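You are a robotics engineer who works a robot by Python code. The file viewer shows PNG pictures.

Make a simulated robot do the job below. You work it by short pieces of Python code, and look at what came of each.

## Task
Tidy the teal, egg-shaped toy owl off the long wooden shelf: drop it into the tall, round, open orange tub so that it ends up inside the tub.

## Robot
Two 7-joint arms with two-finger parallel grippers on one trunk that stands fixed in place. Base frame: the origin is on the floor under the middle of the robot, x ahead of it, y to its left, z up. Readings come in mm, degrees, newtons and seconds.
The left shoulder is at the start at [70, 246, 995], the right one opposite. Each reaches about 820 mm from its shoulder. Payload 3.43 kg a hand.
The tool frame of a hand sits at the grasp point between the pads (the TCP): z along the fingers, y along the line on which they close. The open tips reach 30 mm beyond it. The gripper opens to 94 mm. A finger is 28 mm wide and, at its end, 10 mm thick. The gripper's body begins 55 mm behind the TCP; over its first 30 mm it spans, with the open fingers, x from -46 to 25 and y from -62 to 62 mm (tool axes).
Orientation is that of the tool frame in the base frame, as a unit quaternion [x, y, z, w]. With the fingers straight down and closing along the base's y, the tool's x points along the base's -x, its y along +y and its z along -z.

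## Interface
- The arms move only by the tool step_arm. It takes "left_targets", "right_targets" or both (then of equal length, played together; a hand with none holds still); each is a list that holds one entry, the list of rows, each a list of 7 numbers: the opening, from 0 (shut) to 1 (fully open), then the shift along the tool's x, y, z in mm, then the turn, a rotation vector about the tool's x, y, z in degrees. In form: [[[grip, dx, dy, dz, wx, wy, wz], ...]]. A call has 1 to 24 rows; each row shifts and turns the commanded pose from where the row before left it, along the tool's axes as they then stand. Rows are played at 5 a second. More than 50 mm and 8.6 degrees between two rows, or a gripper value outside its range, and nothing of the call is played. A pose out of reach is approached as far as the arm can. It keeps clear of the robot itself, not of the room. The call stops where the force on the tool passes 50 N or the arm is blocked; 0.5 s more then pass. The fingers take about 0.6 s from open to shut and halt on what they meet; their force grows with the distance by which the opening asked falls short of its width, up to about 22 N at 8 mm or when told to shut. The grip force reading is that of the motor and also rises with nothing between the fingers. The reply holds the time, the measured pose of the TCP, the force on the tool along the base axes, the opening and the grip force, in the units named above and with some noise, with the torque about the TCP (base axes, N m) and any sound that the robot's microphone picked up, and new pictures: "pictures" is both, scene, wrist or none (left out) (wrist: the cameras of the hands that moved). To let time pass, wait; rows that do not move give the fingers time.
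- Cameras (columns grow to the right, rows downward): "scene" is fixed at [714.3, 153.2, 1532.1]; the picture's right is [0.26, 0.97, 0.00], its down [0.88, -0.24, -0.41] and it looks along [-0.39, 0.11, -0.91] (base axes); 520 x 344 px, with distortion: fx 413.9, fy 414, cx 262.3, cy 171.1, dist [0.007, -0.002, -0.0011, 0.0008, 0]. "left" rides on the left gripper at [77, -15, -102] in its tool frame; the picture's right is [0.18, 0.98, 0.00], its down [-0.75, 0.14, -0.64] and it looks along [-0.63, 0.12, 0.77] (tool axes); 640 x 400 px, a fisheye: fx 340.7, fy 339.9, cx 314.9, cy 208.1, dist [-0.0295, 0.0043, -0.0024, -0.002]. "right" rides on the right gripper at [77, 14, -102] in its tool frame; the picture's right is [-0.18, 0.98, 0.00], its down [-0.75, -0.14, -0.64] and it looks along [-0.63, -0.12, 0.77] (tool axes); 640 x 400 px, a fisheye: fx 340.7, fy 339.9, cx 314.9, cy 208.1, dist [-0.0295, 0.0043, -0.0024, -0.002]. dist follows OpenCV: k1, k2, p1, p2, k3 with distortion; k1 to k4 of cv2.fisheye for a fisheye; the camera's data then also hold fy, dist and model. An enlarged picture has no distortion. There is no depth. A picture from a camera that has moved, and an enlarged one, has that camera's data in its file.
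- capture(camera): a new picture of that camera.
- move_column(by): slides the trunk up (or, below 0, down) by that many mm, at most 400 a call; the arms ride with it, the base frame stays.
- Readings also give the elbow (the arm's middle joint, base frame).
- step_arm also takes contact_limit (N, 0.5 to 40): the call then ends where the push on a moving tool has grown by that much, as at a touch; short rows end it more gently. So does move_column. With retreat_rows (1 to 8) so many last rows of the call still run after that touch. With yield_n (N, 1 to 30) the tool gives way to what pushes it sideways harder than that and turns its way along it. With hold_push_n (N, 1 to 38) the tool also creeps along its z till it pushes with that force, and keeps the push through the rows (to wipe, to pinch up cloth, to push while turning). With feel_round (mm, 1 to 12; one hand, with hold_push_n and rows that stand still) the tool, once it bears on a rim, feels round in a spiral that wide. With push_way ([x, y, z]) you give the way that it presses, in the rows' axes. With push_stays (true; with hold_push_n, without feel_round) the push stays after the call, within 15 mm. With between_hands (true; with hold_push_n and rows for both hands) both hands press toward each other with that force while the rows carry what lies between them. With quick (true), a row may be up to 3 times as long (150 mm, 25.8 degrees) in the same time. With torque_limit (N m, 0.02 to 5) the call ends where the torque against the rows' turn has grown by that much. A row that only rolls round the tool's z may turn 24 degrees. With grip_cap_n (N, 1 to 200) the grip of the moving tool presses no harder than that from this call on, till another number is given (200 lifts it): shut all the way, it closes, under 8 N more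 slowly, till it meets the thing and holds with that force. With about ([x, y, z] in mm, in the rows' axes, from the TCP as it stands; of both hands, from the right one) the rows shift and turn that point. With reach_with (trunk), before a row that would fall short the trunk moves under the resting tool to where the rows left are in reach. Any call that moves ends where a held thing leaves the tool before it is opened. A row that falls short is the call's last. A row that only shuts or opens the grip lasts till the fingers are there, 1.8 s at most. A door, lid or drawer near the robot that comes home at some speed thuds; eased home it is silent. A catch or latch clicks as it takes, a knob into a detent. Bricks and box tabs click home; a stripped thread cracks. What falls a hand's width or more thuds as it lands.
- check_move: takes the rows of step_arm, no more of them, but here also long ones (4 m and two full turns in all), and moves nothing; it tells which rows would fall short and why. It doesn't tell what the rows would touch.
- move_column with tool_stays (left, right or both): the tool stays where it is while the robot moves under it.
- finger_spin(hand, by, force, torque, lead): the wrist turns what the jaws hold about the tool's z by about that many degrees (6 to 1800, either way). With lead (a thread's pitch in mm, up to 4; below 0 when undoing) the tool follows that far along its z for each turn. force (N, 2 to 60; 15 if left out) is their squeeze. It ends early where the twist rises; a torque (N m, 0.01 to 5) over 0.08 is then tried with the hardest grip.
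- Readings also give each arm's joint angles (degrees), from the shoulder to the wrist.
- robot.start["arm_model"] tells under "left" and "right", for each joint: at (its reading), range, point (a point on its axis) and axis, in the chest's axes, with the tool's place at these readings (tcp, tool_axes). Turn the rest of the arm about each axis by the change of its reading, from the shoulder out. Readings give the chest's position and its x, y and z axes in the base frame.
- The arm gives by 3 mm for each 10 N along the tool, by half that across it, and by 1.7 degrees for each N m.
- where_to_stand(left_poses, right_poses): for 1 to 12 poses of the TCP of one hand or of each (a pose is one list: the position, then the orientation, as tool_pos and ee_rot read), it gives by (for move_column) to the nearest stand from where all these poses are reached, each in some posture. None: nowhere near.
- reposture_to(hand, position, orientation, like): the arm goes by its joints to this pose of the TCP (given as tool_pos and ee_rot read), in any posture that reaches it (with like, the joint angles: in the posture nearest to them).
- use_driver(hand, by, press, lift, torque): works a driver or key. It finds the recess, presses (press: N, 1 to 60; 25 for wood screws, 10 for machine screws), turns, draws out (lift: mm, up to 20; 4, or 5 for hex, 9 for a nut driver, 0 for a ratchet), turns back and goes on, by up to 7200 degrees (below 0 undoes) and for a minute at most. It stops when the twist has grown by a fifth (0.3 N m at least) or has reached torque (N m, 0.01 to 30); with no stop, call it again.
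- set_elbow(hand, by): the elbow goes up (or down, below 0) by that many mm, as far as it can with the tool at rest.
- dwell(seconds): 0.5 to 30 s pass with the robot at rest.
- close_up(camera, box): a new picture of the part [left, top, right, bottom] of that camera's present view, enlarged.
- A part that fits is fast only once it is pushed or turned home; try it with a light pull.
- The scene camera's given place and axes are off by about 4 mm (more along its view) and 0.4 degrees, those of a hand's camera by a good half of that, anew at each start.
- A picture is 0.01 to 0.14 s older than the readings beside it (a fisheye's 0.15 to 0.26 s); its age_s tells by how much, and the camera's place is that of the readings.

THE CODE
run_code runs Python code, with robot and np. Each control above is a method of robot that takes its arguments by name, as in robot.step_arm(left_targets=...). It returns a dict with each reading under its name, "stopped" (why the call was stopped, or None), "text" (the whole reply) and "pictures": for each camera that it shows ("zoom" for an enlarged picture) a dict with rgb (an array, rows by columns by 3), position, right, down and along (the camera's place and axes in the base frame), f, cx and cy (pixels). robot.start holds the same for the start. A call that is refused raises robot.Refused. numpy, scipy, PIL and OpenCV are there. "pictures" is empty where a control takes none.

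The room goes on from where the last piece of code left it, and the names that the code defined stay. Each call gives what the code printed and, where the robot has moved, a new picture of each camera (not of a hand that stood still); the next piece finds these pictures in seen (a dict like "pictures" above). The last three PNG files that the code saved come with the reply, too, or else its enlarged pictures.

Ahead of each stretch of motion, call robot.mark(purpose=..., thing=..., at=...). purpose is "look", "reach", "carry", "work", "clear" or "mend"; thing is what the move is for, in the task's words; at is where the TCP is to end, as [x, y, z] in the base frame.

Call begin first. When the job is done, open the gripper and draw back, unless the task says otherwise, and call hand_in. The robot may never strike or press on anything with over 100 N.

Request:
begin()

```text
The code runs in /workdir/runs/start0.
t: 0.0
left_tool_pos: [331.7, 494.8, 1020.4]
left_ee_rot: [0.001, 1.0, 0.0, 0.0]
left_contact_force: [-1.1, 0.0, 1.4]
left_wrist_torque: [-0.02, 0.04, 0.03]
left_opening: 94.0
left_grip_force: 0.0
left_joint angles: [169.6, -8.5, -52.4, 107.2, 39.6, -87.5, -30.1]
left_elbow: [141.7, 229.7, 1276.3]
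right_tool_pos: [424.5, 11.2, 1051.4]
right_ee_rot: [-0.001, 1.0, -0.001, 0.0]
right_contact_force: [0.3, -0.1, 0.5]
right_wrist_torque: [0.04, 0.0, -0.01]
right_opening: 93.7
right_grip_force: 0.0
right_joint angles: [143.3, 11.3, 67.7, 84.7, 107.3, 108.8, -152.6]
right_elbow: [251.9, -276.5, 1220.0]
trunk travel left (down, up): [-575.0, 265.0]
chest position: [0.8, 0.6, 994.6]
chest axes: [[1.0, -0.0002, -0.0001], [0.0002, 1.0, -0.0001], [0.0001, 0.0001, 1.0]]
at 0 s; pictures: scene, right, left
```

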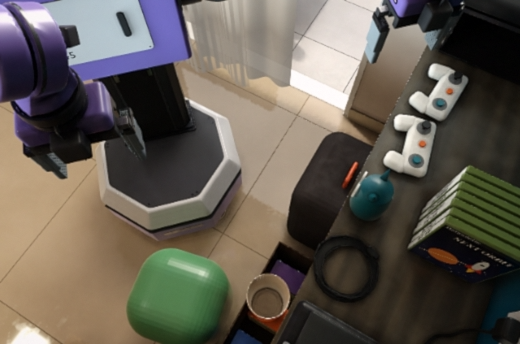

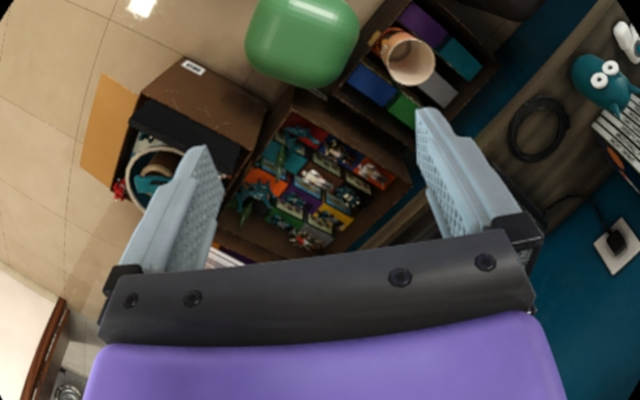

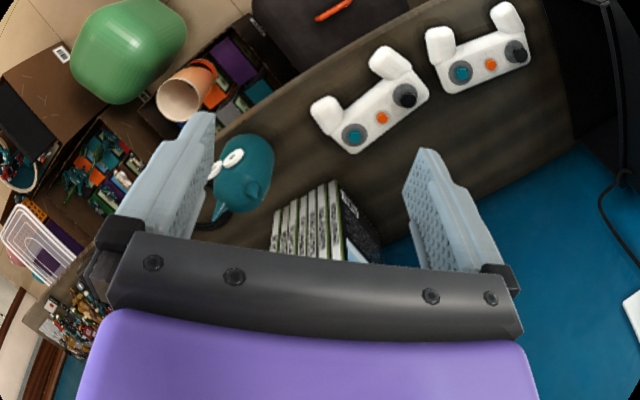

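```python
import numpy as np
from PIL import Image
S=robot.start
print(S.keys())
for k,p in S['pictures'].items():
    print(k,{a:(b if a!='rgb' else b.shape) for a,b in p.items()})
print(S['arm_model'])
z1=robot.close_up(camera='scene',box=[320,150,420,240])
z2=robot.close_up(camera='scene',box=[215,240,335,344])
z3=robot.close_up(camera='left',box=[140,40,300,240])
for i,z in enumerate([z1,z2,z3]):
    p=z['pictures']['zoom']; print({a:(b if a!='rgb' else b.shape) for a,b in p.items()})
    Image.fromarray(p['rgb']).save(f'z{i}.png')
```

```text
dict_keys(['stopped', 'text', 't', 'left_tool_pos', 'left_ee_rot', 'left_contact_force', 'left_wrist_torque', 'left_opening', 'left_grip_force', 'left_joint angles', 'left_elbow', 'right_tool_pos', 'right_ee_rot', 'right_contact_force', 'right_wrist_torque', 'right_opening', 'right_grip_force', 'right_joint angles', 'right_elbow', 'trunk travel left (down, up)', 'chest position', 'chest axes', 'pictures', 'arm_model'])
scene {'position': array([ 714.3,  153.2, 1532.1]), 'right': array([0.2597, 0.9657, 0.    ]), 'down': array([ 0.8823, -0.2373, -0.4064]), 'along': array([-0.3924,  0.1055, -0.9137]), 'f': 413.9, 'cx': 262.3, 'cy': 171.1, 'fy': 414.0, 'dist': array([ 0.007 , -0.002 , -0.0011,  0.0008,  0.    ]), 'model': 'radial', 'age_s': 0.077, 'rgb': (344, 520, 3)}
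right {'position': array([ 346.7,   26.5, 1153.3]), 'right': array([1.835e-01, 9.830e-01, 2.000e-04]), 'down': array([ 0.7549, -0.1411,  0.6405]), 'along': array([ 0.6297, -0.1174, -0.7679]), 'f': 340.7, 'cx': 314.9, 'cy': 208.1, 'fy': 339.9, 'dist': array([-0.0295,  0.0043, -0.0024, -0.002 ]), 'model': 'fisheye', 'age_s': 0.192, 'rgb': (400, 640, 3)}
left {'position': array([ 254.8,  479.8, 1122.4]), 'right': array([-1.833e-01,  9.830e-01,  7.000e-04]), 'down': array([0.7539, 0.1402, 0.6418]), 'along': array([ 0.6308,  0.1182, -0.7669]), 'f': 340.7, 'cx': 314.9, 'cy': 208.1, 'fy': 339.9, 'dist': array([-0.0295,  0.0043, -0.0024, -0.002 ]), 'model': 'fisheye', 'age_s': 0.2, 'rgb': (400, 640, 3)}
{'left': {'at': [169.6, -8.52, -52.37, 107.17, 39.56, -87.49, -30.12], 'range': [[-66.0, 170.0], [-23.0, 147.0], [-147.0, 147.0], [2.0, 144.0], [-164.0, 164.0], [-164.0, 164.0], [-172.0, 172.0]], 'point': [[69.9, 176.9, 0.1], [69.9, 246.2, 0.1], [85.4, 233.3, 84.6], [140.0, 226.4, 281.9], [208.4, 313.9, 279.3], [331.6, 494.0, 215.2], [331.6, 494.1, 160.2]], 'axis': [[0.0, -1.0, -0.0001], [-0.9836, 0.0, 0.1804], [-0.1784, 0.1483, -0.9727], [-0.7626, 0.6038, 0.232], [-0.5414, -0.7921, 0.282], [0.4336, -0.75, 0.4996], [-0.0004, -0.0011, 1.0]], 'slides': [False, False, False, False, False, False, False], 'tcp': [331.6, 494.2, 25.2], 'tool_axes': [[-1.0, 0.001, -0.0004], [0.001, 1.0, 0.0011], [0.0004, 0.0011, -1.0]]}, 'right': {'at': [143.34, 11.26, 67.67, 84.66, 107.35, 108.8, -152.64], 'range': [[-66.0, 170.0], [-23.0, 147.0], [-147.0, 147.0], [2.0, 144.0], [-164.0, 164.0], [-164.0, 164.0], [-172.0, 172.0]], 'point': [[69.9, -177.2, 0.1], [69.9, -246.4, 0.0], [120.7, -263.4, 68.4], [251.7, -276.1, 225.4], [317.6, -189.6, 248.0], [423.4, 11.7, 246.1], [423.4, 11.7, 191.1]], 'axis': [[0.0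, -1.0, -0.0001], [0.8022, 0.0001, -0.597], [0.5855, -0.1954, 0.7867], [-0.6978, 0.3725, 0.6118], [0.4653, 0.8851, -0.0083], [-0.3976, 0.7694, -0.4999], [-0.0001, 0.0003, -1.0]], 'slides': [False, False, False, False, False, False, False], 'tcp': [423.4, 11.8, 56.1], 'tool_axes': [[-1.0, 0.0005, 0.0001], [0.0005, 1.0, 0.0003], [-0.0001, 0.0003, -1.0]]}}
{'position': array([ 714.3,  153.2, 1532.1]), 'right': array([0.2597, 0.9657, 0.    ]), 'down': array([ 0.8823, -0.2373, -0.4064]), 'along': array([-0.3924,  0.1055, -0.9137]), 'f': 1594.0, 'cx': -154.1, 'cy': 81.2, 'age_s': 0.077, 'rgb': (347, 520, 3)}
{'position': array([ 714.3,  153.2, 1532.1]), 'right': array([0.2597, 0.9657, 0.    ]), 'down': array([ 0.8823, -0.2373, -0.4064]), 'along': array([-0.3924,  0.1055, -0.9137]), 'f': 1380.0, 'cx': 217.7, 'cy': -229.8, 'age_s': 0.077, 'rgb': (347, 520, 3)}
{'position': array([ 254.8,  479.8, 1122.4]), 'right': array([-1.833e-01,  9.830e-01,  7.000e-04]), 'down': array([0.7539, 0.1402, 0.6418]), 'along': array([ 0.6308,  0.1182, -0.7669]), 'f': 892.5, 'cx': 623.3, 'cy': 546.5, 'age_s': 0.2, 'rgb': (640, 640, 3)}
at 0 s; pictures: z0.png, z1.png, z2.png
```

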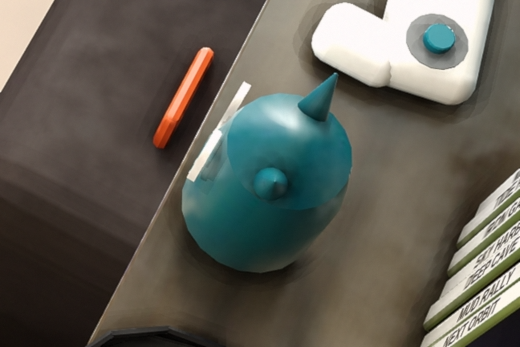

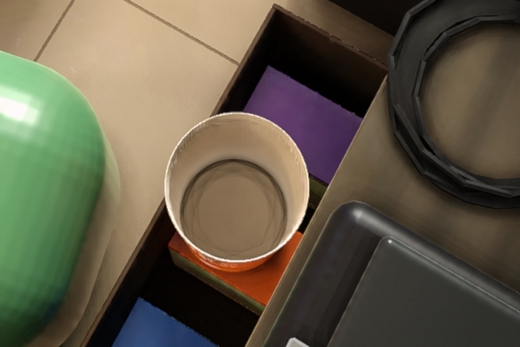

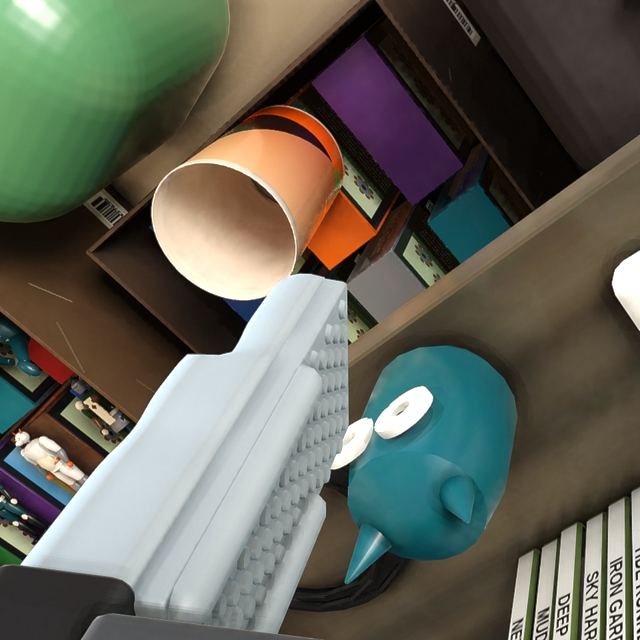

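```python
import cv2
Z={'s_owl':z1['pictures']['zoom'],'s_tub':z2['pictures']['zoom'],'l':z3['pictures']['zoom']}
Z['r_owl']=robot.close_up(camera='right',box=[555,35,640,135])['pictures']['zoom']
Z['r_tub']=robot.close_up(camera='right',box=[350,5,470,105])['pictures']['zoom']
Z['l_owl']=robot.close_up(camera='left',box=[190,120,295,230])['pictures']['zoom']
for i,k in enumerate(['r_owl','r_tub','l_owl']):
    p=Z[k]; print({a:(b if a!='rgb' else b.shape) for a,b in p.items()})
    Image.fromarray(p['rgb']).save(f'z{i}.png')
```

```text
{'position': array([ 346.7,   26.5, 1153.3]), 'right': array([1.835e-01, 9.830e-01, 2.000e-04]), 'down': array([ 0.7549, -0.1411,  0.6405]), 'along': array([ 0.6297, -0.1174, -0.7679]), 'f': 341.7, 'cx': -92.8, 'cy': 732.5, 'age_s': 0.192, 'rgb': (640, 640, 3)}
{'position': array([ 346.7,   26.5, 1153.3]), 'right': array([1.835e-01, 9.830e-01, 2.000e-04]), 'down': array([ 0.7549, -0.1411,  0.6405]), 'along': array([ 0.6297, -0.1174, -0.7679]), 'f': 1352.7, 'cx': -145.2, 'cy': 1048.1, 'age_s': 0.192, 'rgb': (640, 640, 3)}
{'position': array([ 254.8,  479.8, 1122.4]), 'right': array([-1.833e-01,  9.830e-01,  7.000e-04]), 'down': array([0.7539, 0.1402, 0.6418]), 'along': array([ 0.6308,  0.1182, -0.7669]), 'f': 1838.9, 'cx': 737.6, 'cy': 515.0, 'age_s': 0.2, 'rgb': (640, 640, 3)}
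at 0 s; pictures: z0.png, z1.png, z2.png
```

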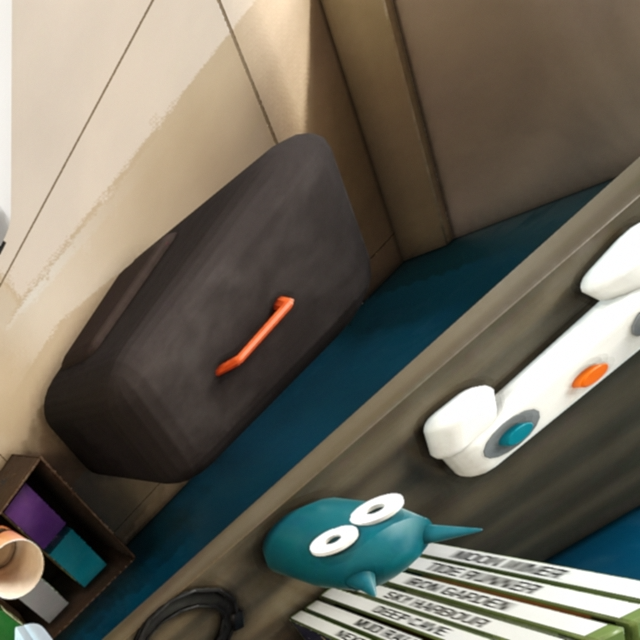

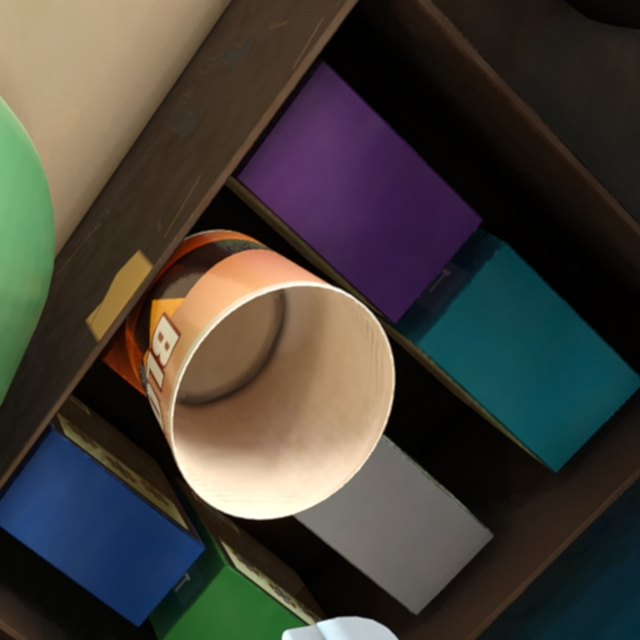

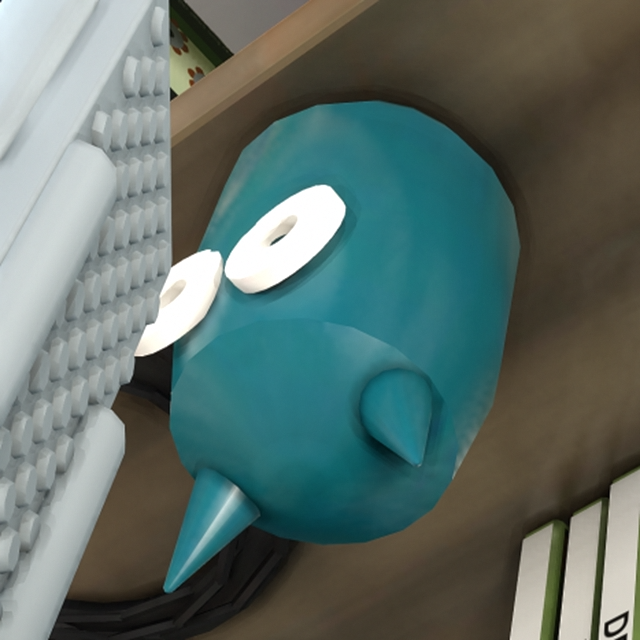

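```python
def ray(p,u,v):
    if p.get('model')=='fisheye':
        K=np.array([[p['f'],0,p['cx']],[0,p['fy'],p['cy']],[0,0,1]])
        x,y=cv2.fisheye.undistortPoints(np.array([[[u,v]]],float),K,np.array(p['dist'],float))[0,0]
    elif p.get('model')=='radial':
        K=np.array([[p['f'],0,p['cx']],[0,p['fy'],p['cy']],[0,0,1]])
        x,y=cv2.undistortPoints(np.array([[[u,v]]],float),K,np.array(p['dist'],float))[0,0]
    else:
        x,y=(u-p['cx'])/p['f'],(v-p['cy'])/p['f']
    d=x*np.array(p['right'])+y*np.array(p['down'])+np.array(p['along'])
    return np.array(p['position'],float),d/np.linalg.norm(d)
def proj(p,X):
    X=np.atleast_2d(X)-p['position']
    c=np.c_[X@p['right'],X@p['down'],X@p['along']]
    if p.get('model')=='fisheye':
        K=np.array([[p['f'],0,p['cx']],[0,p['fy'],p['cy']],[0,0,1]])
        return cv2.fisheye.projectPoints(c[None],np.zeros(3),np.zeros(3),K,np.array(p['dist'],float))[0].reshape(-1,2)
    if p.get('model')=='radial':
        K=np.array([[p['f'],0,p['cx']],[0,p['fy'],p['cy']],[0,0,1]])
        return cv2.projectPoints(c,np.zeros(3),np.zeros(3),K,np.array(p['dist'],float))[0].reshape(-1,2)
    return c[:,:2]/c[:,2:]*p['f']+[p['cx'],p['cy']]
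def tri(*obs):
    A=np.zeros((3,3));b=np.zeros(3);rs=[]
    for p,u,v in obs:
        o,d=ray(p,u,v);M=np.eye(3)-np.outer(d,d);A+=M;b+=M@o;rs.append((o,M))
    X=np.linalg.solve(A,b)
    return X.round(1),[round(float(np.linalg.norm(M@(X-o))),1) for o,M in rs]
def onz(p,u,v,z):
    o,d=ray(p,u,v);return (o+d*(z-o[2])/d[2]).round(1)
print('earA',tri((Z['s_owl'],336,73),(Z['l_owl'],418,464),(Z['r_owl'],483,530)))
print('earB',tri((Z['s_owl'],274,181),(Z['l_owl'],168,591),(Z['r_owl'],374,597)))
print('eyeA',tri((Z['l_owl'],282,230),(Z['r_owl'],377,508)))
print('eyeB',tri((Z['l_owl'],174,292),(Z['r_owl'],334,539)))
print('joystick',tri((Z['s_owl'],438,36),(Z['r_owl'],519,434),(S['pictures']['left'],355,137)))
print('tub',tri((Z['s_tub'],237,186),(Z['r_tub'],283,400),(Z['l'],225,230)))
from scipy.optimize import least_squares
rim={'s_tub':[(237,113),(165,186),(308,188),(240,261),(185,135),(287,132),(188,240),(289,238)],
'r_tub':[(298,283),(394,378),(260,518),(170,425),(205,335),(365,310),(360,467),(195,490)],
'l':[(208,161),(152,215),(240,299),(298,245),(170,176),(265,183),(180,273),(285,277)]}
def res(q):
    r=[]
    for k,pts in rim.items():
        for u,v in pts:
            o,d=ray(Z[k],u,v);X=o+d*(q[2]-o[2])/d[2]
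            r.append(np.hypot(*(X[:2]-q[:2]))-q[3])
    return r
f=least_squares(res,[600,200,400,60]);print(f.x,np.round(f.fun,1))
```

```text
earA (array([477.3, 458.1, 848.4]), [2.2, 2.3, 0.2])
earB (array([520.5, 410.6, 847.2]), [2.5, 2.5, 0.4])
eyeA (array([463.3, 424.5, 797.5]), [1.0, 1.0])
eyeB (array([483.5, 402.6, 796.7]), [0.7, 0.7])
joystick (array([437.3, 562.6, 751.2]), [1.8, 0.6, 2.2])
tub (array([578.7, 208.5, 395.4]), [3.3, 3.1, 1.6])
[580.01412949 208.40293509 398.11880779  56.8198389 ] [-0.3  3.4 -3.7 -0.   2.6 -1.1  1.8 -2.3  1.4  1.1 -1.1 -0.4 -0.1  0.3
  0.  -1.4 -2.1 -1.9  2.1  3.  -4.7  1.5  1.6  0.1]
at 0 s; pictures: none, as the robot has not moved
```

```python
P=S['pictures']
# shelf edge: intersect planes from the scene view and left view
def plane(p,a,b):
    o,d1=ray(p,*a);_,d2=ray(p,*b);n=np.cross(d1,d2);n/=np.linalg.norm(n);return o,n
o2,n2=plane(Z['l_owl'],(172,148),(378,0))
o3,n3=plane(Z['r_owl'],(640,178),(300,465))
for uv in [(268,0),(200,150),(88,345)]:
    o,d=ray(Z['s_owl'],*uv)
    print((o+d*((o2-o)@n2)/(d@n2)).round(1),(o+d*((o3-o)@n3)/(d@n3)).round(1))
for k in P: Image.fromarray(P[k]['rgb']).resize((P[k]['rgb'].shape[1]*2,P[k]['rgb'].shape[0]*2),Image.LANCZOS).save(f'{k}.png')
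```

```text
[388.1 483.6 741.8] [370.5 501.4 699.1]
[456.7 422.2 723.4] [444.4 435.1 684.7]
[548.1 324.1 744.4] [534.9 337.8 681.5]
at 0 s; pictures: scene.png, right.png, left.png
```

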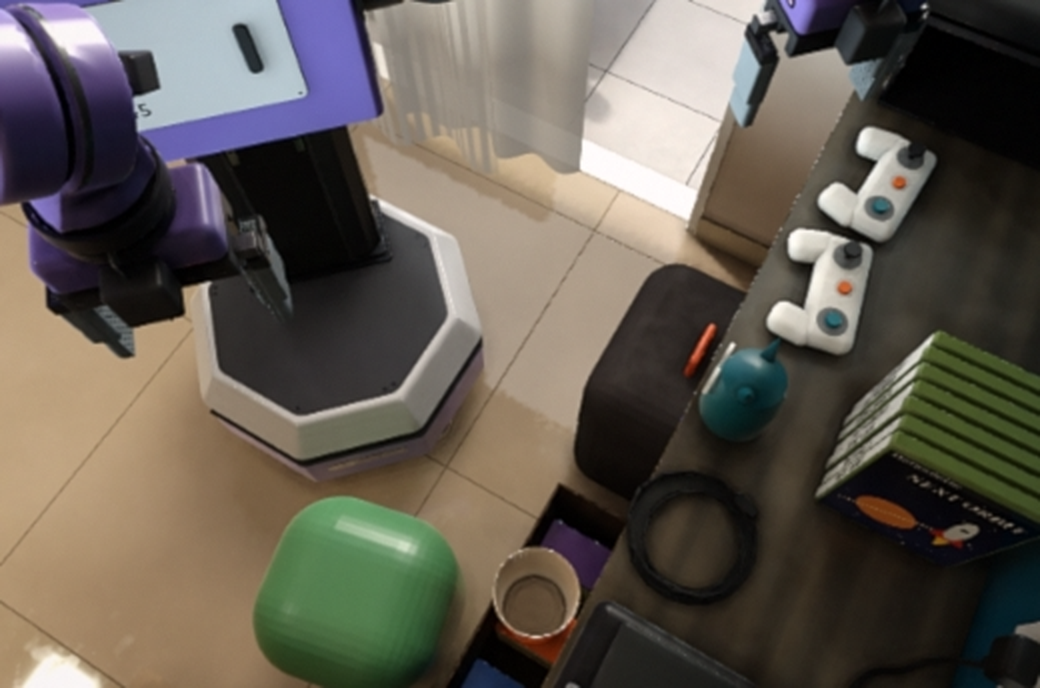

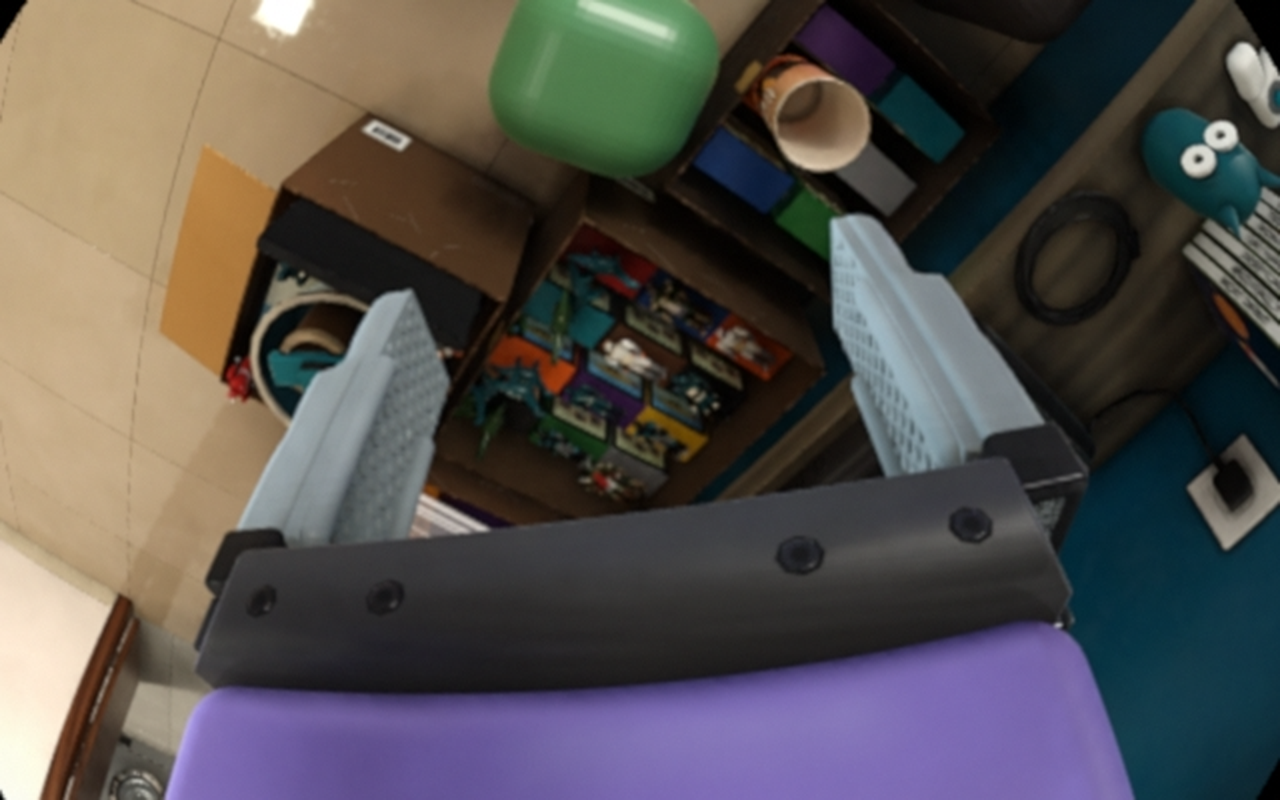

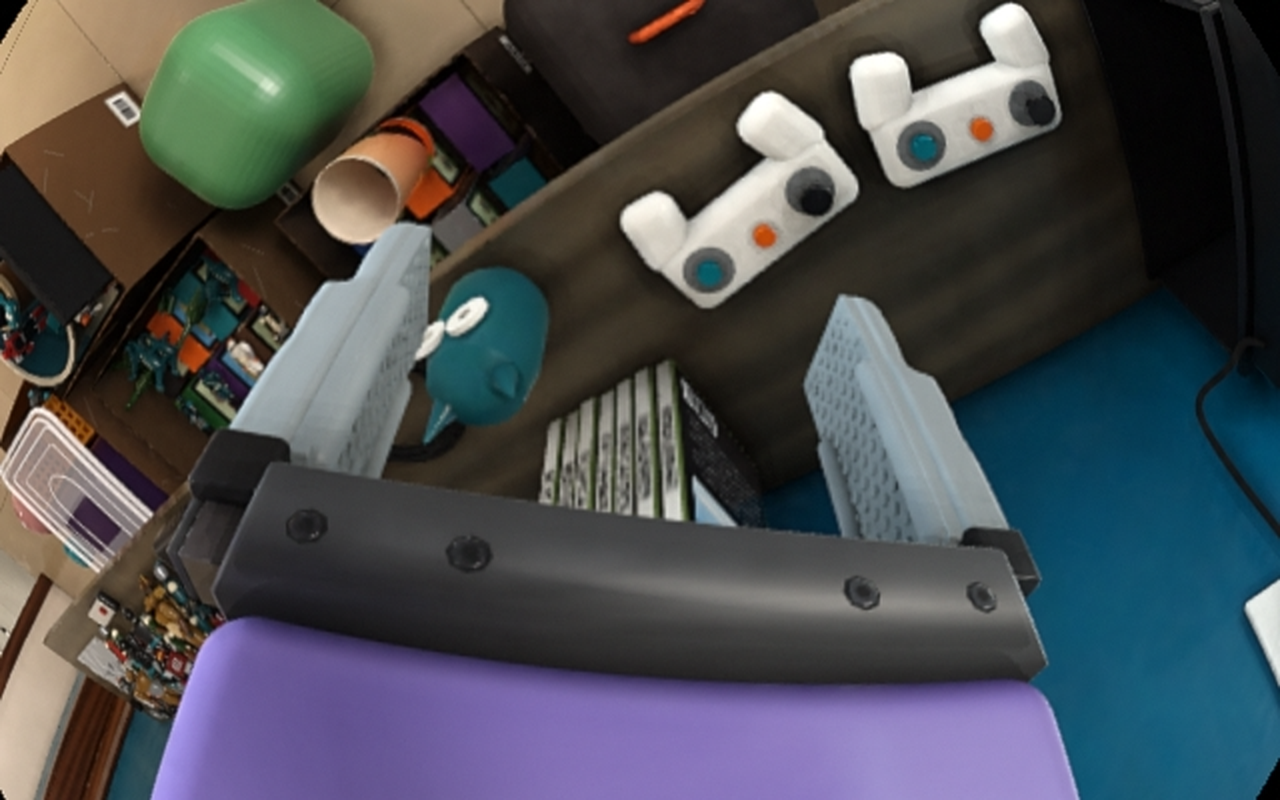

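```python
print('case bottom corner',tri((P['scene'],817/2,495/2),(P['left'],550/2,422/2),(P['right'],1184/2,249/2)))
for z in (715,720,725):
    print(z,onz(P['left'],672/2,362/2,z),onz(P['left'],550/2,422/2,z),'edge',onz(Z['s_owl'],268,0,z),onz(Z['s_owl'],88,345,z),onz(Z['s_tub'],388,75,z),onz(Z['s_tub'],246,345,z),onz(Z['l_owl'],378,0,z),onz(Z['l_owl'],172,148,z), 'back',onz(P['left'],1160/2,285/2,z),onz(P['left'],770/2,490/2,z))
for z in (890,910): print('top',onz(P['scene'],897/2,435/2,z),onz(P['scene'],938/2,333/2,z))
# owl outline
out={'s_owl':[(183,205),(190,236),(214,262),(250,273),(290,266),(320,236),(343,200),(352,160),(341,125),(285,94),(250,103)],
'l_owl':[(240,153),(273,121),(320,103),(380,100),(437,118),(487,155),(515,207),(521,255),(511,325),(497,400),(455,480),(430,515),(390,537),(330,544),(270,535),(175,450),(170,400),(205,235)]}
def ell_gap(o,d,c,a,b):
    s=np.array([a,a,b]);oo=(o-c)/s;dd=d/s;dd/=np.linalg.norm(dd)
    return (np.linalg.norm(oo-(oo@dd)*dd)-1)*a
def res(q):
    r=[]
    for k,pts in out.items():
        for u,v in pts:
            o,d=ray(Z[k],u,v)
            r.append(min(ell_gap(o,d,np.array([q[0],q[1],q[2]]),q[3],q[4]),ell_gap(o,d,np.array([q[0],q[1],q[5]]),q[6],q[7])))
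    return r
f=least_squares(res,[497,432,765,36,45,805,30,25]);print(f.x.round(1),np.round(f.fun,1))
z=robot.close_up(camera='right',box=[565,45,630,120])
z=robot.close_up(camera='scene',box=[330,130,520,300])
```

```text
case bottom corner (array([600.7, 482.3, 722.1]), [0.7, 0.7, 0.8])
715 [533.2 563.5 715. ] [607.3 481.8 715. ] edge [377.1 494.8 715. ] [541.9 330.5 715. ] [579.6 293.5 715. ] [699.5 173.2 715. ] [450.8 431.1 715. ] [499.1 383.3 715. ] back [363.3 960.8 715. ] [650.6 678.9 715. ]
720 [529.8 562.5 720. ] [603.  481.8 720. ] edge [379.1 492.7 720. ] [543.  329.5 720. ] [580.4 292.6 720. ] [699.6 173.  720. ] [448.4 431.6 720. ] [496.1 384.4 720. ] back [361.9 954.8 720. ] [645.7 676.5 720. ]
725 [526.3 561.4 725. ] [598.6 481.7 725. ] edge [381.2 490.6 725. ] [544.  328.4 725. ] [581.2 291.8 725. ] [699.7 172.9 725. ] [446.  432.2 725. ] [493.1 385.6 725. ] back [360.6 948.9 725. ] [640.9 674.1 725. ]
top [595.9 496.2 890. ] [521.8 569.1 890. ]
top [599.6 485.5 910. ] [527.8 556.1 910. ]
[499.7 435.  737.5  36.4   4.5 782.2  35.9  59.9] [ 2.2  3.2  2.5 -0.1 -1.6 -1.3 -3.4 -2.3 -1.2  1.3  1.6 -1.9 -1.8 -1.9
 -1.1 -0.5  0.3  0.1  0.6  2.2  1.7  1.4  2.4  1.4 -0.8 -1.2  0.2 -1.2
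 -1. ]
at 0 s; pictures: 008_zoom.png, 009_zoom.png
```

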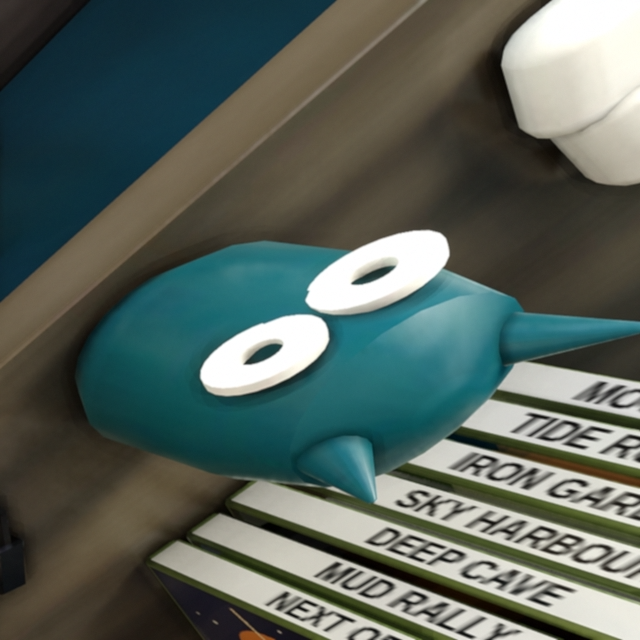

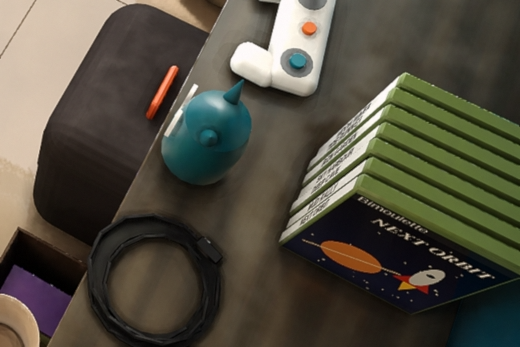

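```python
Z['r_owl2']=robot.close_up(camera='right',box=[565,45,630,120])['pictures']['zoom']
from PIL import ImageDraw
def overlay(p,circs,name,pts=None):
    im=Image.fromarray(p['rgb']).convert('RGB');dr=ImageDraw.Draw(im)
    a=np.linspace(0,2*np.pi,60)
    for (x,y,z,r) in circs:
        uv=proj(p,np.c_[x+r*np.cos(a),y+r*np.sin(a),z+0*a]);dr.line([tuple(q) for q in uv],fill=(255,255,0),width=1)
    im.save(name)
zs=np.array([722,735,750,765,780,795,806,816,824,829.])
out['r_owl2']=[(76,378),(92,428),(150,453),(215,472),(290,482),(400,468),(460,425),(500,380),(517,300),(470,280),(330,248),(262,241),(200,256),(130,300),(95,340)]
def res(q):
    r=[]
    zz=np.linspace(722,829,108);rr=np.interp(zz,zs,q[2:12])
    off={'s_owl':q[12:14],'l_owl':q[14:16],'r_owl2':q[16:18]}
    for k,pts in out.items():
        for u,v in pts:
            o,d=ray(Z[k],u,v);X=o[:2]+np.outer((zz-o[2])/d[2],d[:2])
            r.append((np.linalg.norm(X-q[:2]-off[k],axis=1)-rr).min())
    r+=list(0.1*np.diff(q[2:11],2))+list(0.3*q[12:14])+list(0.6*q[14:18])
    return r
f=least_squares(res,[499,434,28,35,38,38,36,33,30,25,16,5]+[0]*6);print(f.x.round(1),np.round(f.fun,1))
q=f.x
for i,k in enumerate(['s_owl','l_owl','r_owl2']):
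    overlay(Z[k],[(q[0]+q[12+2*i],q[1]+q[13+2*i],z,r) for z,r in zip(zs,q[2:12])],f'z{i}.png')
# tub floor
fl={'s_tub':[(235,160),(181,207),(287,210),(197,174),(272,174)],'r_tub':[(281,293),(278,338),(245,380),(200,401)]}
def res2(q):
    r=[]
    for k,pts in fl.items():
        for u,v in pts:
            X=onz(Z[k],u,v,q[2]); o,d=ray(Z[k],u,v);X=o+d*(q[2]-o[2])/d[2]; r.append(np.hypot(*(X[:2]-q[:2]))-q[3])
    return r
f2=least_squares(res2,[580,208,250,45]);print(f2.x.round(1),np.round(f2.fun,1))
print('pouf',tri((P['scene'],352/2,610/2),(P['left'],240/2,115/2),(P['right'],603/2,75/2)))
```

```text
[500.2 435.4  28.   35.9  36.2  36.   35.7  34.8  31.6  30.5  19.6   8.6
  -1.6  -3.1   1.4   0.8  -1.   -0. ] [-0.7  0.4  0.6 -0.4  0.3  0.  -0.4 -0.2  0.1  0.4  0.   0.3  0.1 -0.3
 -0.   0.   0.2 -0.4 -0.2  0.1  0.8 -0.1  0.1  0.1 -0.3  0.5  0.1 -0.2
 -0.1  1.3 -0.3 -0.3 -0.4 -0.4  0.9 -0.2 -0.9 -0.   0.3  0.2  0.1  0.3
 -0.8 -0.6 -0.8 -0.1 -0.  -0.1 -0.2  0.2 -1.  -0.5 -0.9  0.8  0.5 -0.6
 -0. ]
[578.4 206.2 203.8  48.6] [-2.1  1.5 -0.6  0.2 -0.2  0.9  2.4 -0.7 -1.4]
pouf (array([518.1, -47.2, 239.4]), [13.4, 10.1, 8.9])
at 0 s; pictures: z0.png, z1.png, z2.png
```

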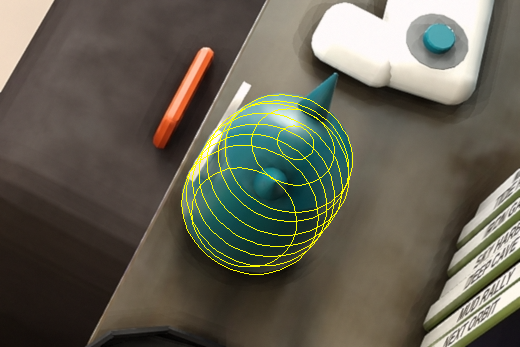

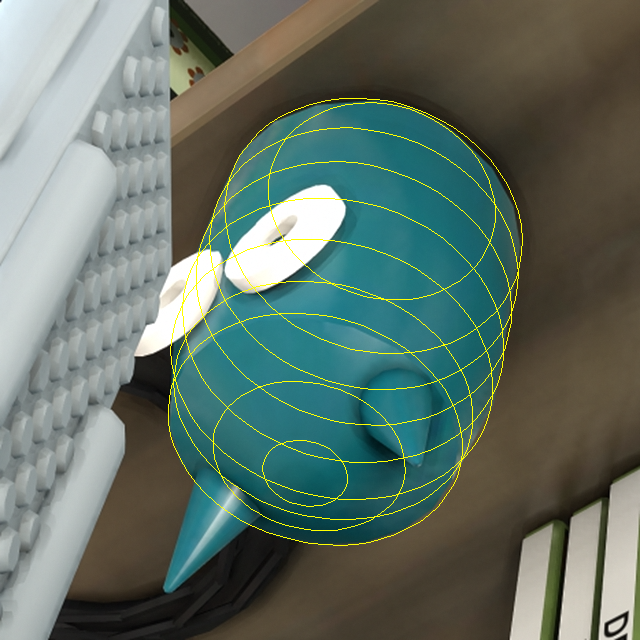

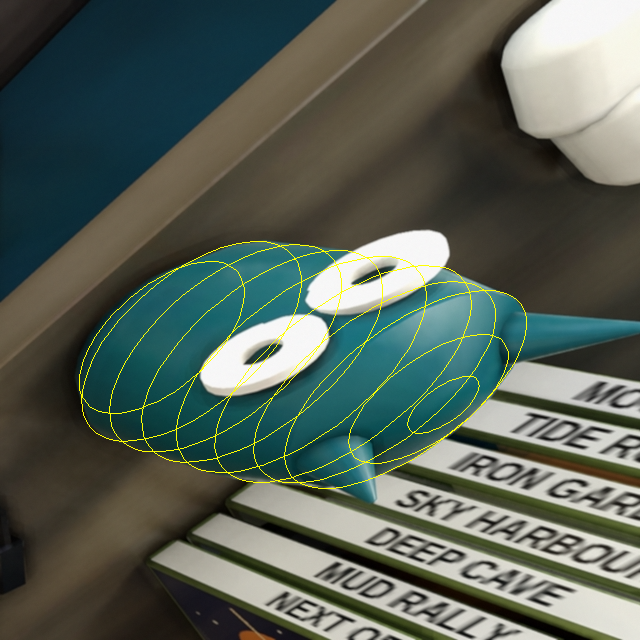

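```python
from scipy.spatial.transform import Rotation as R, Slerp
yaw=np.radians(43);n=np.array([np.cos(yaw),np.sin(yaw),0]);up=np.array([0,0,1.])
def orient(tilt,yaw=yaw):
    t=np.radians(tilt);n=np.array([np.cos(yaw),np.sin(yaw),0])
    z=np.sin(t)*n-np.cos(t)*up;y=np.array([-n[1],n[0],0]);x=np.cross(y,z)
    return R.from_matrix(np.c_[x,y,z])
Rg=orient(30);tz=Rg.as_matrix()[:,2]
owl=np.array([500,435,777.]);G=owl-14*tz;PRE=G-115*tz
tub=np.array([580,208,398.]);REL=np.array([580,208,438.])-7*n
def mkrows(p0,R0,poses,grips):
    rows=[];p=np.array(p0,float);Rc=R0
    for (pp,RR),g in zip(poses,grips):
        rows.append([float(g),*map(float,Rc.inv().apply(pp-p)),*map(float,np.degrees((Rc.inv()*RR).as_rotvec()))]);p=pp;Rc=RR
    return rows
p0=np.array(S['left_tool_pos']);R0=R.from_quat(S['left_ee_rot'])
print(G,PRE,REL)
c=robot.check_move(left_targets=[mkrows(p0,R0,[(PRE,Rg),(G,Rg),(G+[0,0,40],Rg),(np.array([530,260,780.]),Rg),(REL+[-15,-15,150],Rg),(REL,Rg)],[1]*6)])
print(c['text'])
w=robot.where_to_stand(left_poses=[[*map(float,X),*map(float,Rg.as_quat())] for X in (PRE,G,REL+[0,0,200],REL)]);print(w['text'])
```

```text
[494.88052409 430.22601148 789.12435565] [452.82768625 391.01110578 888.71727709] [574.88052409 203.22601148 438.        ]
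left hand would fall short: row 1, 4 (row 1: the arm would meet the robot's body; short by 60.0 mm and 14.0 degrees; another posture of the arm reaches the last pose; with reach_with the robot looks for a place from which the rows are in reach)
by: -200.0
at 0 s; pictures: scene
```

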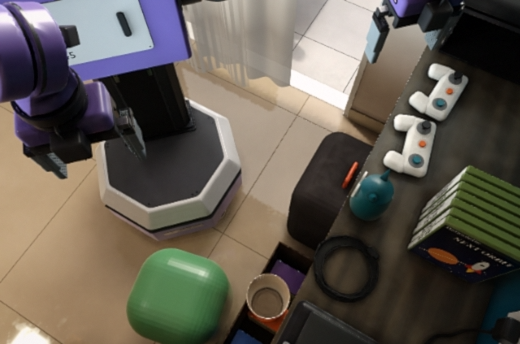

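```python
def chk(poses,p=p0,Rr=R0):
    c=robot.check_move(left_targets=[mkrows(p,Rr,poses,[1]*len(poses))]);return c['text']
for tilt in (15,20,25,30):
  for yw in (43,30,15):
    Rt=orient(tilt,np.radians(yw));t=Rt.as_matrix()[:,2];g=owl-14*t
    print(tilt,yw,chk([(g-115*t,Rt),(g,Rt),(g+[0,0,30],Rt),(np.array([530,260,780.]),Rt),(REL+[-15,-15,150],Rt),(REL,Rt)])[:200])
print(c.keys())
```

```text
15 43 left hand would fall short: row 4 (row 4: the arm would meet the robot's body; short by 32.0 mm and 0.0 degrees; another posture of the arm reaches the last pose; with reach_with the robot looks for a
15 30 left hand would fall short: row 4 (row 4: the arm would meet the robot's body; short by 31.0 mm and 0.0 degrees; another posture of the arm reaches the last pose; with reach_with the robot looks for a
15 15 every row is in reach
20 43 left hand would fall short: row 1, 4 (row 1: the arm would meet the robot's body; short by 45.0 mm and 11.0 degrees; another posture of the arm reaches the last pose; with reach_with the robot looks f
20 30 left hand would fall short: row 4 (row 4: the arm would meet the robot's body; short by 66.0 mm and 0.0 degrees; another posture of the arm reaches the last pose; with reach_with the robot looks for a
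20 15 left hand would fall short: row 4 (row 4: the arm would meet the robot's body; short by 20.0 mm and 0.0 degrees; another posture of the arm reaches the last pose; with reach_with the robot looks for a
25 43 left hand would fall short: row 1, 4 (row 1: the arm would meet the robot's body; short by 101.0 mm and 25.0 degrees; another posture of the arm reaches the last pose; with reach_with the robot looks 
25 30 left hand would fall short: row 4 (row 4: the arm would meet the robot's body; short by 88.0 mm and 0.0 degrees; another posture of the arm reaches the last pose; with reach_with the robot looks for a
25 15 left hand would fall short: row 4 (row 4: the arm would meet the robot's body; short by 19.0 mm and 0.0 degrees; another posture of the arm reaches the last pose; with reach_with the robot looks for a
30 43 left hand would fall short: row 1, 4 (row 1: the arm would meet the robot's body; short by 60.0 mm and 14.0 degrees; another posture of the arm reaches the last pose; with reach_with the robot looks f
30 30 left hand would fall short: row 4, 5 (row 4: the arm would meet the robot's body; short by 78.0 mm and 0.0 degrees; another posture of the arm reaches the last pose; with reach_with the robot looks fo
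30 15 every row is in reach
dict_keys(['stopped', 'text', 'left hand would fall short', 'pictures'])
at 0 s; pictures: scene
```

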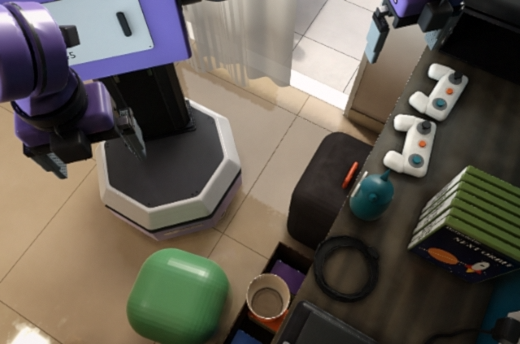

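```python
AM=S['arm_model']['left'];q0=np.array(AM['at']);PT=np.array(AM['point']);AX=np.array(AM['axis']);AX/=np.linalg.norm(AX,axis=1)[:,None]
RG=np.array(AM['range']);chest0=np.array(S['chest position'])
def fk(q,chest=chest0):
    Rm=np.eye(3);t=np.zeros(3);pts=[];axs=[]
    for i in range(7):
        pts.append(Rm@PT[i]+t+chest);axs.append(Rm@AX[i])
        Ri=R.from_rotvec(AX[i]*np.radians(q[i]-q0[i])).as_matrix()
        t=t+Rm@(PT[i]-Ri@PT[i]);Rm=Rm@Ri
    return Rm@np.array(AM['tcp'])+t+chest,R.from_matrix(Rm@np.array(AM['tool_axes']).T),np.array(pts),np.array(axs)
def ik(q,X,Rt,chest=chest0):
    q=q.copy()
    for it in range(200):
        p,Rc,pts,axs=fk(q,chest);e=np.r_[(X-p)/300,(Rt*Rc.inv()).as_rotvec()]
        if np.linalg.norm(e)<1e-4:break
        J=np.r_[np.cross(axs,p-pts).T/300,axs.T]
        e*=min(1,0.05/np.linalg.norm(e))
        dq=np.degrees(J.T@np.linalg.solve(J@J.T+1e-4*np.eye(6),e));q=np.clip(q+dq,RG[:,0],RG[:,1])
    return q,np.linalg.norm(X-fk(q,chest)[0])
for tilt,yw in ((30,43),(30,15)):
    Rt=orient(tilt,np.radians(yw));t=Rt.as_matrix()[:,2];g=owl-14*t;q=q0.copy()
    for X in (g-115*t,g,g+[0,0,30],np.array([530,260,780.]),REL+[-15,-15,150],REL):
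        q,e=ik(q,X,Rt);pts=fk(q)[2];print(yw,X.round(),q.round(),round(e,1),'elbow',pts[3].round(),'wrist',pts[5].round())
Rg=orient(30)
tests={'lowpre':[(G-70*tz,Rg),(G,Rg)],
'via':[(np.array([440,440,920.]),orient(15,np.radians(22))),(G-70*tz,Rg),(G,Rg),(G+[0,0,20],Rg),(np.array([490,330,790.]),Rg),(np.array([520,260,640.]),Rg),(REL+[-15,-15,80],Rg),(REL,Rg)]}
for k,v in tests.items(): print(k,chk(v))
```

```text
43 [453. 391. 889.] [163. -23. -25. 128.  46. -24.   2.] 0.0 elbow [ 177.  145. 1246.] wrist [ 383.  326. 1053.]
43 [495. 430. 789.] [144.  -6. -24. 118.  43.  -6.  -8.] 0.0 elbow [ 262.  228. 1213.] wrist [425. 365. 954.]
43 [495. 430. 819.] [147. -10. -26. 118.  44. -12.  -6.] 0.0 elbow [ 248.  209. 1222.] wrist [425. 365. 984.]
43 [530. 260. 780.] [145. -23.  -4. 113.  -9. -16.  73.] 0.7 elbow [ 248.  136. 1197.] wrist [461. 197. 945.]
43 [560. 188. 588.] [107. -23. -11.  86. -38. -15. 117.] 58.4 elbow [ 336.  139. 1046.] wrist [501. 180. 756.]
43 [575. 203. 438.] [ 72. -21. -20.  47. -41. -24. 119.] 0.0 elbow [323. 154. 884.] wrist [505. 138. 603.]
15 [438. 418. 889.] [169.  -5. -31. 131.  58. -24. -53.] 0.0 elbow [ 149.  236. 1275.] wrist [ 346.  394. 1053.]
15 [493. 433. 789.] [154.  17. -21. 119.  57.  -2. -69.] 0.0 elbow [ 217.  344. 1227.] wrist [402. 409. 954.]
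15 [493. 433. 819.] [155.   9. -25. 119.  60. -11. -63.] 0.0 elbow [ 214.  304. 1242.] wrist [402. 409. 984.]
15 [530. 260. 780.] [147. -12.  -3. 119.  73.  -1. -51.] 0.0 elbow [ 249.  190. 1218.] wrist [438. 235. 945.]
15 [560. 188. 588.] [109.  -2.  11.  93.  49.  27. -47.] 0.0 elbow [ 354.  230. 1061.] wrist [468. 164. 753.]
15 [575. 203. 438.] [ 78.  -3.   8.  59.  50.  22. -50.] 0.0 elbow [347. 227. 906.] wrist [483. 179. 603.]
lowpre every row is in reach
via left hand would fall short: row 2, 6 (row 2: the arm would meet the robot's body; short by 17.0 mm and 5.0 degrees; another posture of the arm reaches the last pose; with reach_with the robot looks for a place from which the rows are in reach)
at 0 s; pictures: scene
```

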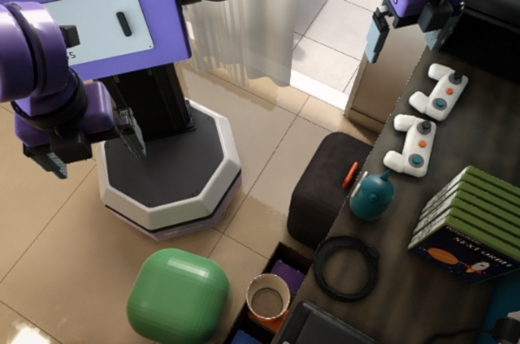

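```python
def bez(C,s):
    C=[np.array(c,float) for c in C]
    while len(C)>1: C=[a*(1-s)+b*s for a,b in zip(C[:-1],C[1:])]
    return C[0]
def ease(N):
    u=np.arange(1,N+1)/N;return 0.5-0.5*np.cos(np.pi*u)
def path(C,Ra,Rb,N,rot=lambda s:s):
    sl=Slerp([0,1],R.concatenate([Ra,Rb]))
    ss=np.linspace(0,1,400);pp=np.array([bez(C,s) for s in ss]);L=np.r_[0,np.cumsum(np.linalg.norm(np.diff(pp,axis=0),axis=1))]
    return [(bez(C,np.interp(e*L[-1],L,ss)),sl(float(np.clip(rot(e),0,1)))) for e in ease(N)]
for tilt,yw in ((30,43),(30,38),(27,38),(30,35)):
    Rt=orient(tilt,np.radians(yw));t=Rt.as_matrix()[:,2];g=owl-14*t;pre=g-85*t
    A=path([p0,pre-55*t,pre],R0,Rt,13)
    print(tilt,yw,chk(A+[(g,Rt),(g+[0,0,20],Rt),(np.array([490,370,805.]),Rt),(np.array([500,310,740.]),Rt),(np.array([520,250,640.]),Rt),(REL+[-15,-15,80],Rt),(REL,Rt)])[:150])
```

```text
30 43 left hand would fall short: row 16 (row 16: the arm would meet the robot's body; short by 8.0 mm and 0.0 degrees; another posture of the arm reaches t
30 38 left hand would fall short: row 17, 18 (row 17: the arm would meet the robot's body; short by 34.0 mm and 0.0 degrees; another posture of the arm reac
27 38 left hand would fall short: row 17 (row 17: the arm would meet the robot's body; short by 43.0 mm and 0.0 degrees; another posture of the arm reaches 
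30 35 every row is in reach
at 0 s; pictures: scene
```

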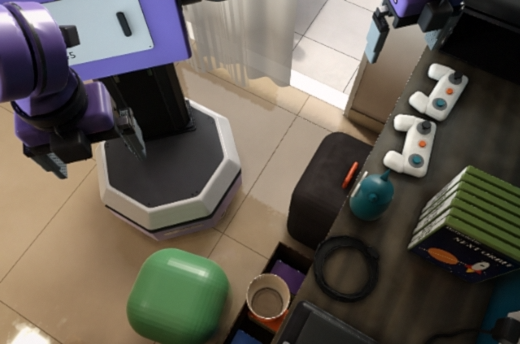

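```python
Rg=orient(30,np.radians(41));tz=Rg.as_matrix()[:,2];G=owl-14*tz;PRE=G-85*tz
A=path([p0,PRE-55*tz,PRE],R0,Rg,13)
for y2 in (25,20,15,10):
    Rr=orient(30,np.radians(y2));rel=np.array([580,208,438.])-7*np.array([np.cos(np.radians(y2)),np.sin(np.radians(y2)),0])
    B=path([G+[0,0,15],G+[-90,-110,45],rel+[-70,0,230],rel+[0,0,70]],Rg,Rr,8,rot=lambda s:s*2)
    print(y2,chk(A+[(G,Rg),(G+[0,0,15],Rg)]+B+[(rel,Rr)])[:150])
print(np.array([b[0] for b in B]).round())
print(np.round(mkrows(p0,R0,A,[1]*13),1))
```

```text
25 every row is in reach
20 every row is in reach
15 every row is in reach
10 every row is in reach
[[485. 417. 807.]
 [464. 374. 803.]
 [461. 313. 767.]
 [484. 261. 703.]
 [516. 228. 631.]
 [546. 212. 567.]
 [566. 207. 524.]
 [573. 207. 508.]]
[[  1.   -1.9  -1.9   1.9  -0.2  -0.4  -0.6]
 [  1.   -5.6  -5.7   5.7  -0.5  -1.2  -1.7]
 [  1.   -8.5  -9.4   9.4  -0.7  -2.   -2.7]
 [  1.  -10.2 -12.8  12.8  -1.   -2.6  -3.6]
 [  1.  -10.5 -15.8  15.8  -1.1  -3.1  -4.3]
 [  1.   -9.3 -17.8  18.   -1.3  -3.4  -4.7]
 [  1.   -7.1 -18.6  19.5  -1.3  -3.5  -4.8]
 [  1.   -4.4 -17.7  19.9  -1.3  -3.4  -4.7]
 [  1.   -1.9 -15.1  19.4  -1.1  -3.1  -4.3]
 [  1.   -0.2 -10.9  17.7  -1.   -2.6  -3.6]
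 [  1.    0.3  -5.8  14.6  -0.7  -2.   -2.7]
 [  1.    0.2  -1.8   9.7  -0.5  -1.2  -1.7]
 [  1.    0.   -0.1   3.3  -0.2  -0.4  -0.6]]
at 0 s; pictures: scene
```

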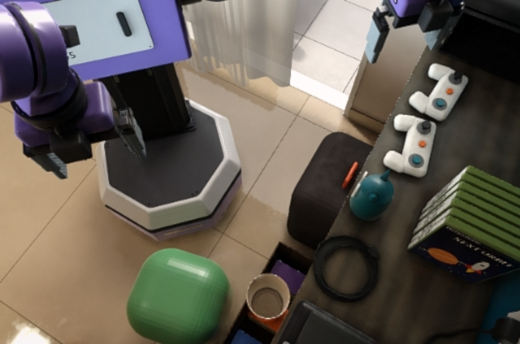

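```python
robot.mark(purpose='reach',thing='teal, egg-shaped toy owl',at=[float(x) for x in PRE.round(1)])
r=robot.step_arm(left_targets=[mkrows(p0,R0,A,[1]*13)])
print(r['text'])
```

```text
t: 3.2
left_tool_pos: [463.5, 400.5, 862.1]
left_ee_rot: [-0.338, 0.905, 0.09, 0.241]
left_contact_force: [-0.3, -0.1, 1.0]
left_wrist_torque: [0.03, 0.0, 0.03]
left_opening: 94.0
left_grip_force: 0.0
left_joint angles: [157.9, -18.0, -25.2, 126.5, 49.1, -18.6, -7.4]
left_elbow: [198.4, 166.3, 1243.1]
right_tool_pos: [424.5, 11.2, 1051.3]
right_ee_rot: [0.0, 1.0, -0.001, 0.0]
right_contact_force: [0.1, -0.5, 0.2]
right_wrist_torque: [0.03, 0.04, 0.04]
right_opening: 93.7
right_grip_force: 0.1
right_joint angles: [143.3, 11.3, 67.7, 84.7, 107.3, 108.7, -152.6]
right_elbow: [249.0, -275.4, 1222.7]
left joints allow a turn about the tool's z of: [260.0, 0.0]
trunk travel left (down, up): [-575.0, 265.0]
chest position: [0.7, 0.5, 995.1]
chest axes: [[1.0, 0.0, 0.0], [0.0, 1.0, 0.0], [0.0, 0.0, 1.0]]
at 3 s; pictures: scene, left
```

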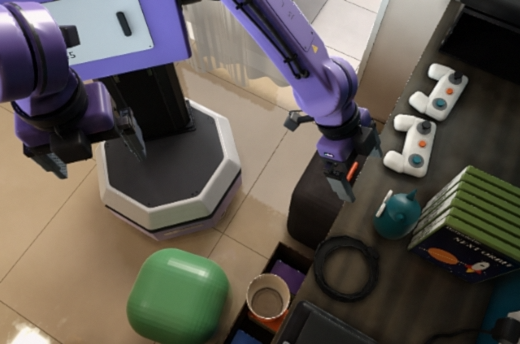

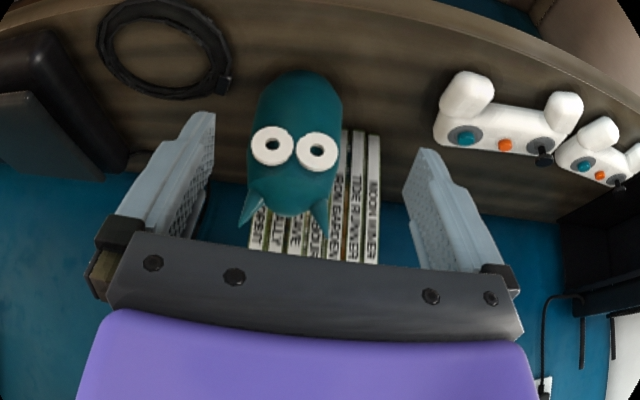

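```python
P2=dict(seen)
Z['s2']=robot.close_up(camera='scene',box=[350,170,450,260])['pictures']['zoom']
Z['l2']=robot.close_up(camera='left',box=[205,55,395,245])['pictures']['zoom']
Z['r2']=robot.close_up(camera='right',box=[555,70,630,145])['pictures']['zoom']
for i,k in enumerate(['s2','l2','r2']):
    Image.fromarray(Z[k]['rgb']).save(f'z{i}.png')
```

```text
at 3 s; pictures: z0.png, z1.png, z2.png
```

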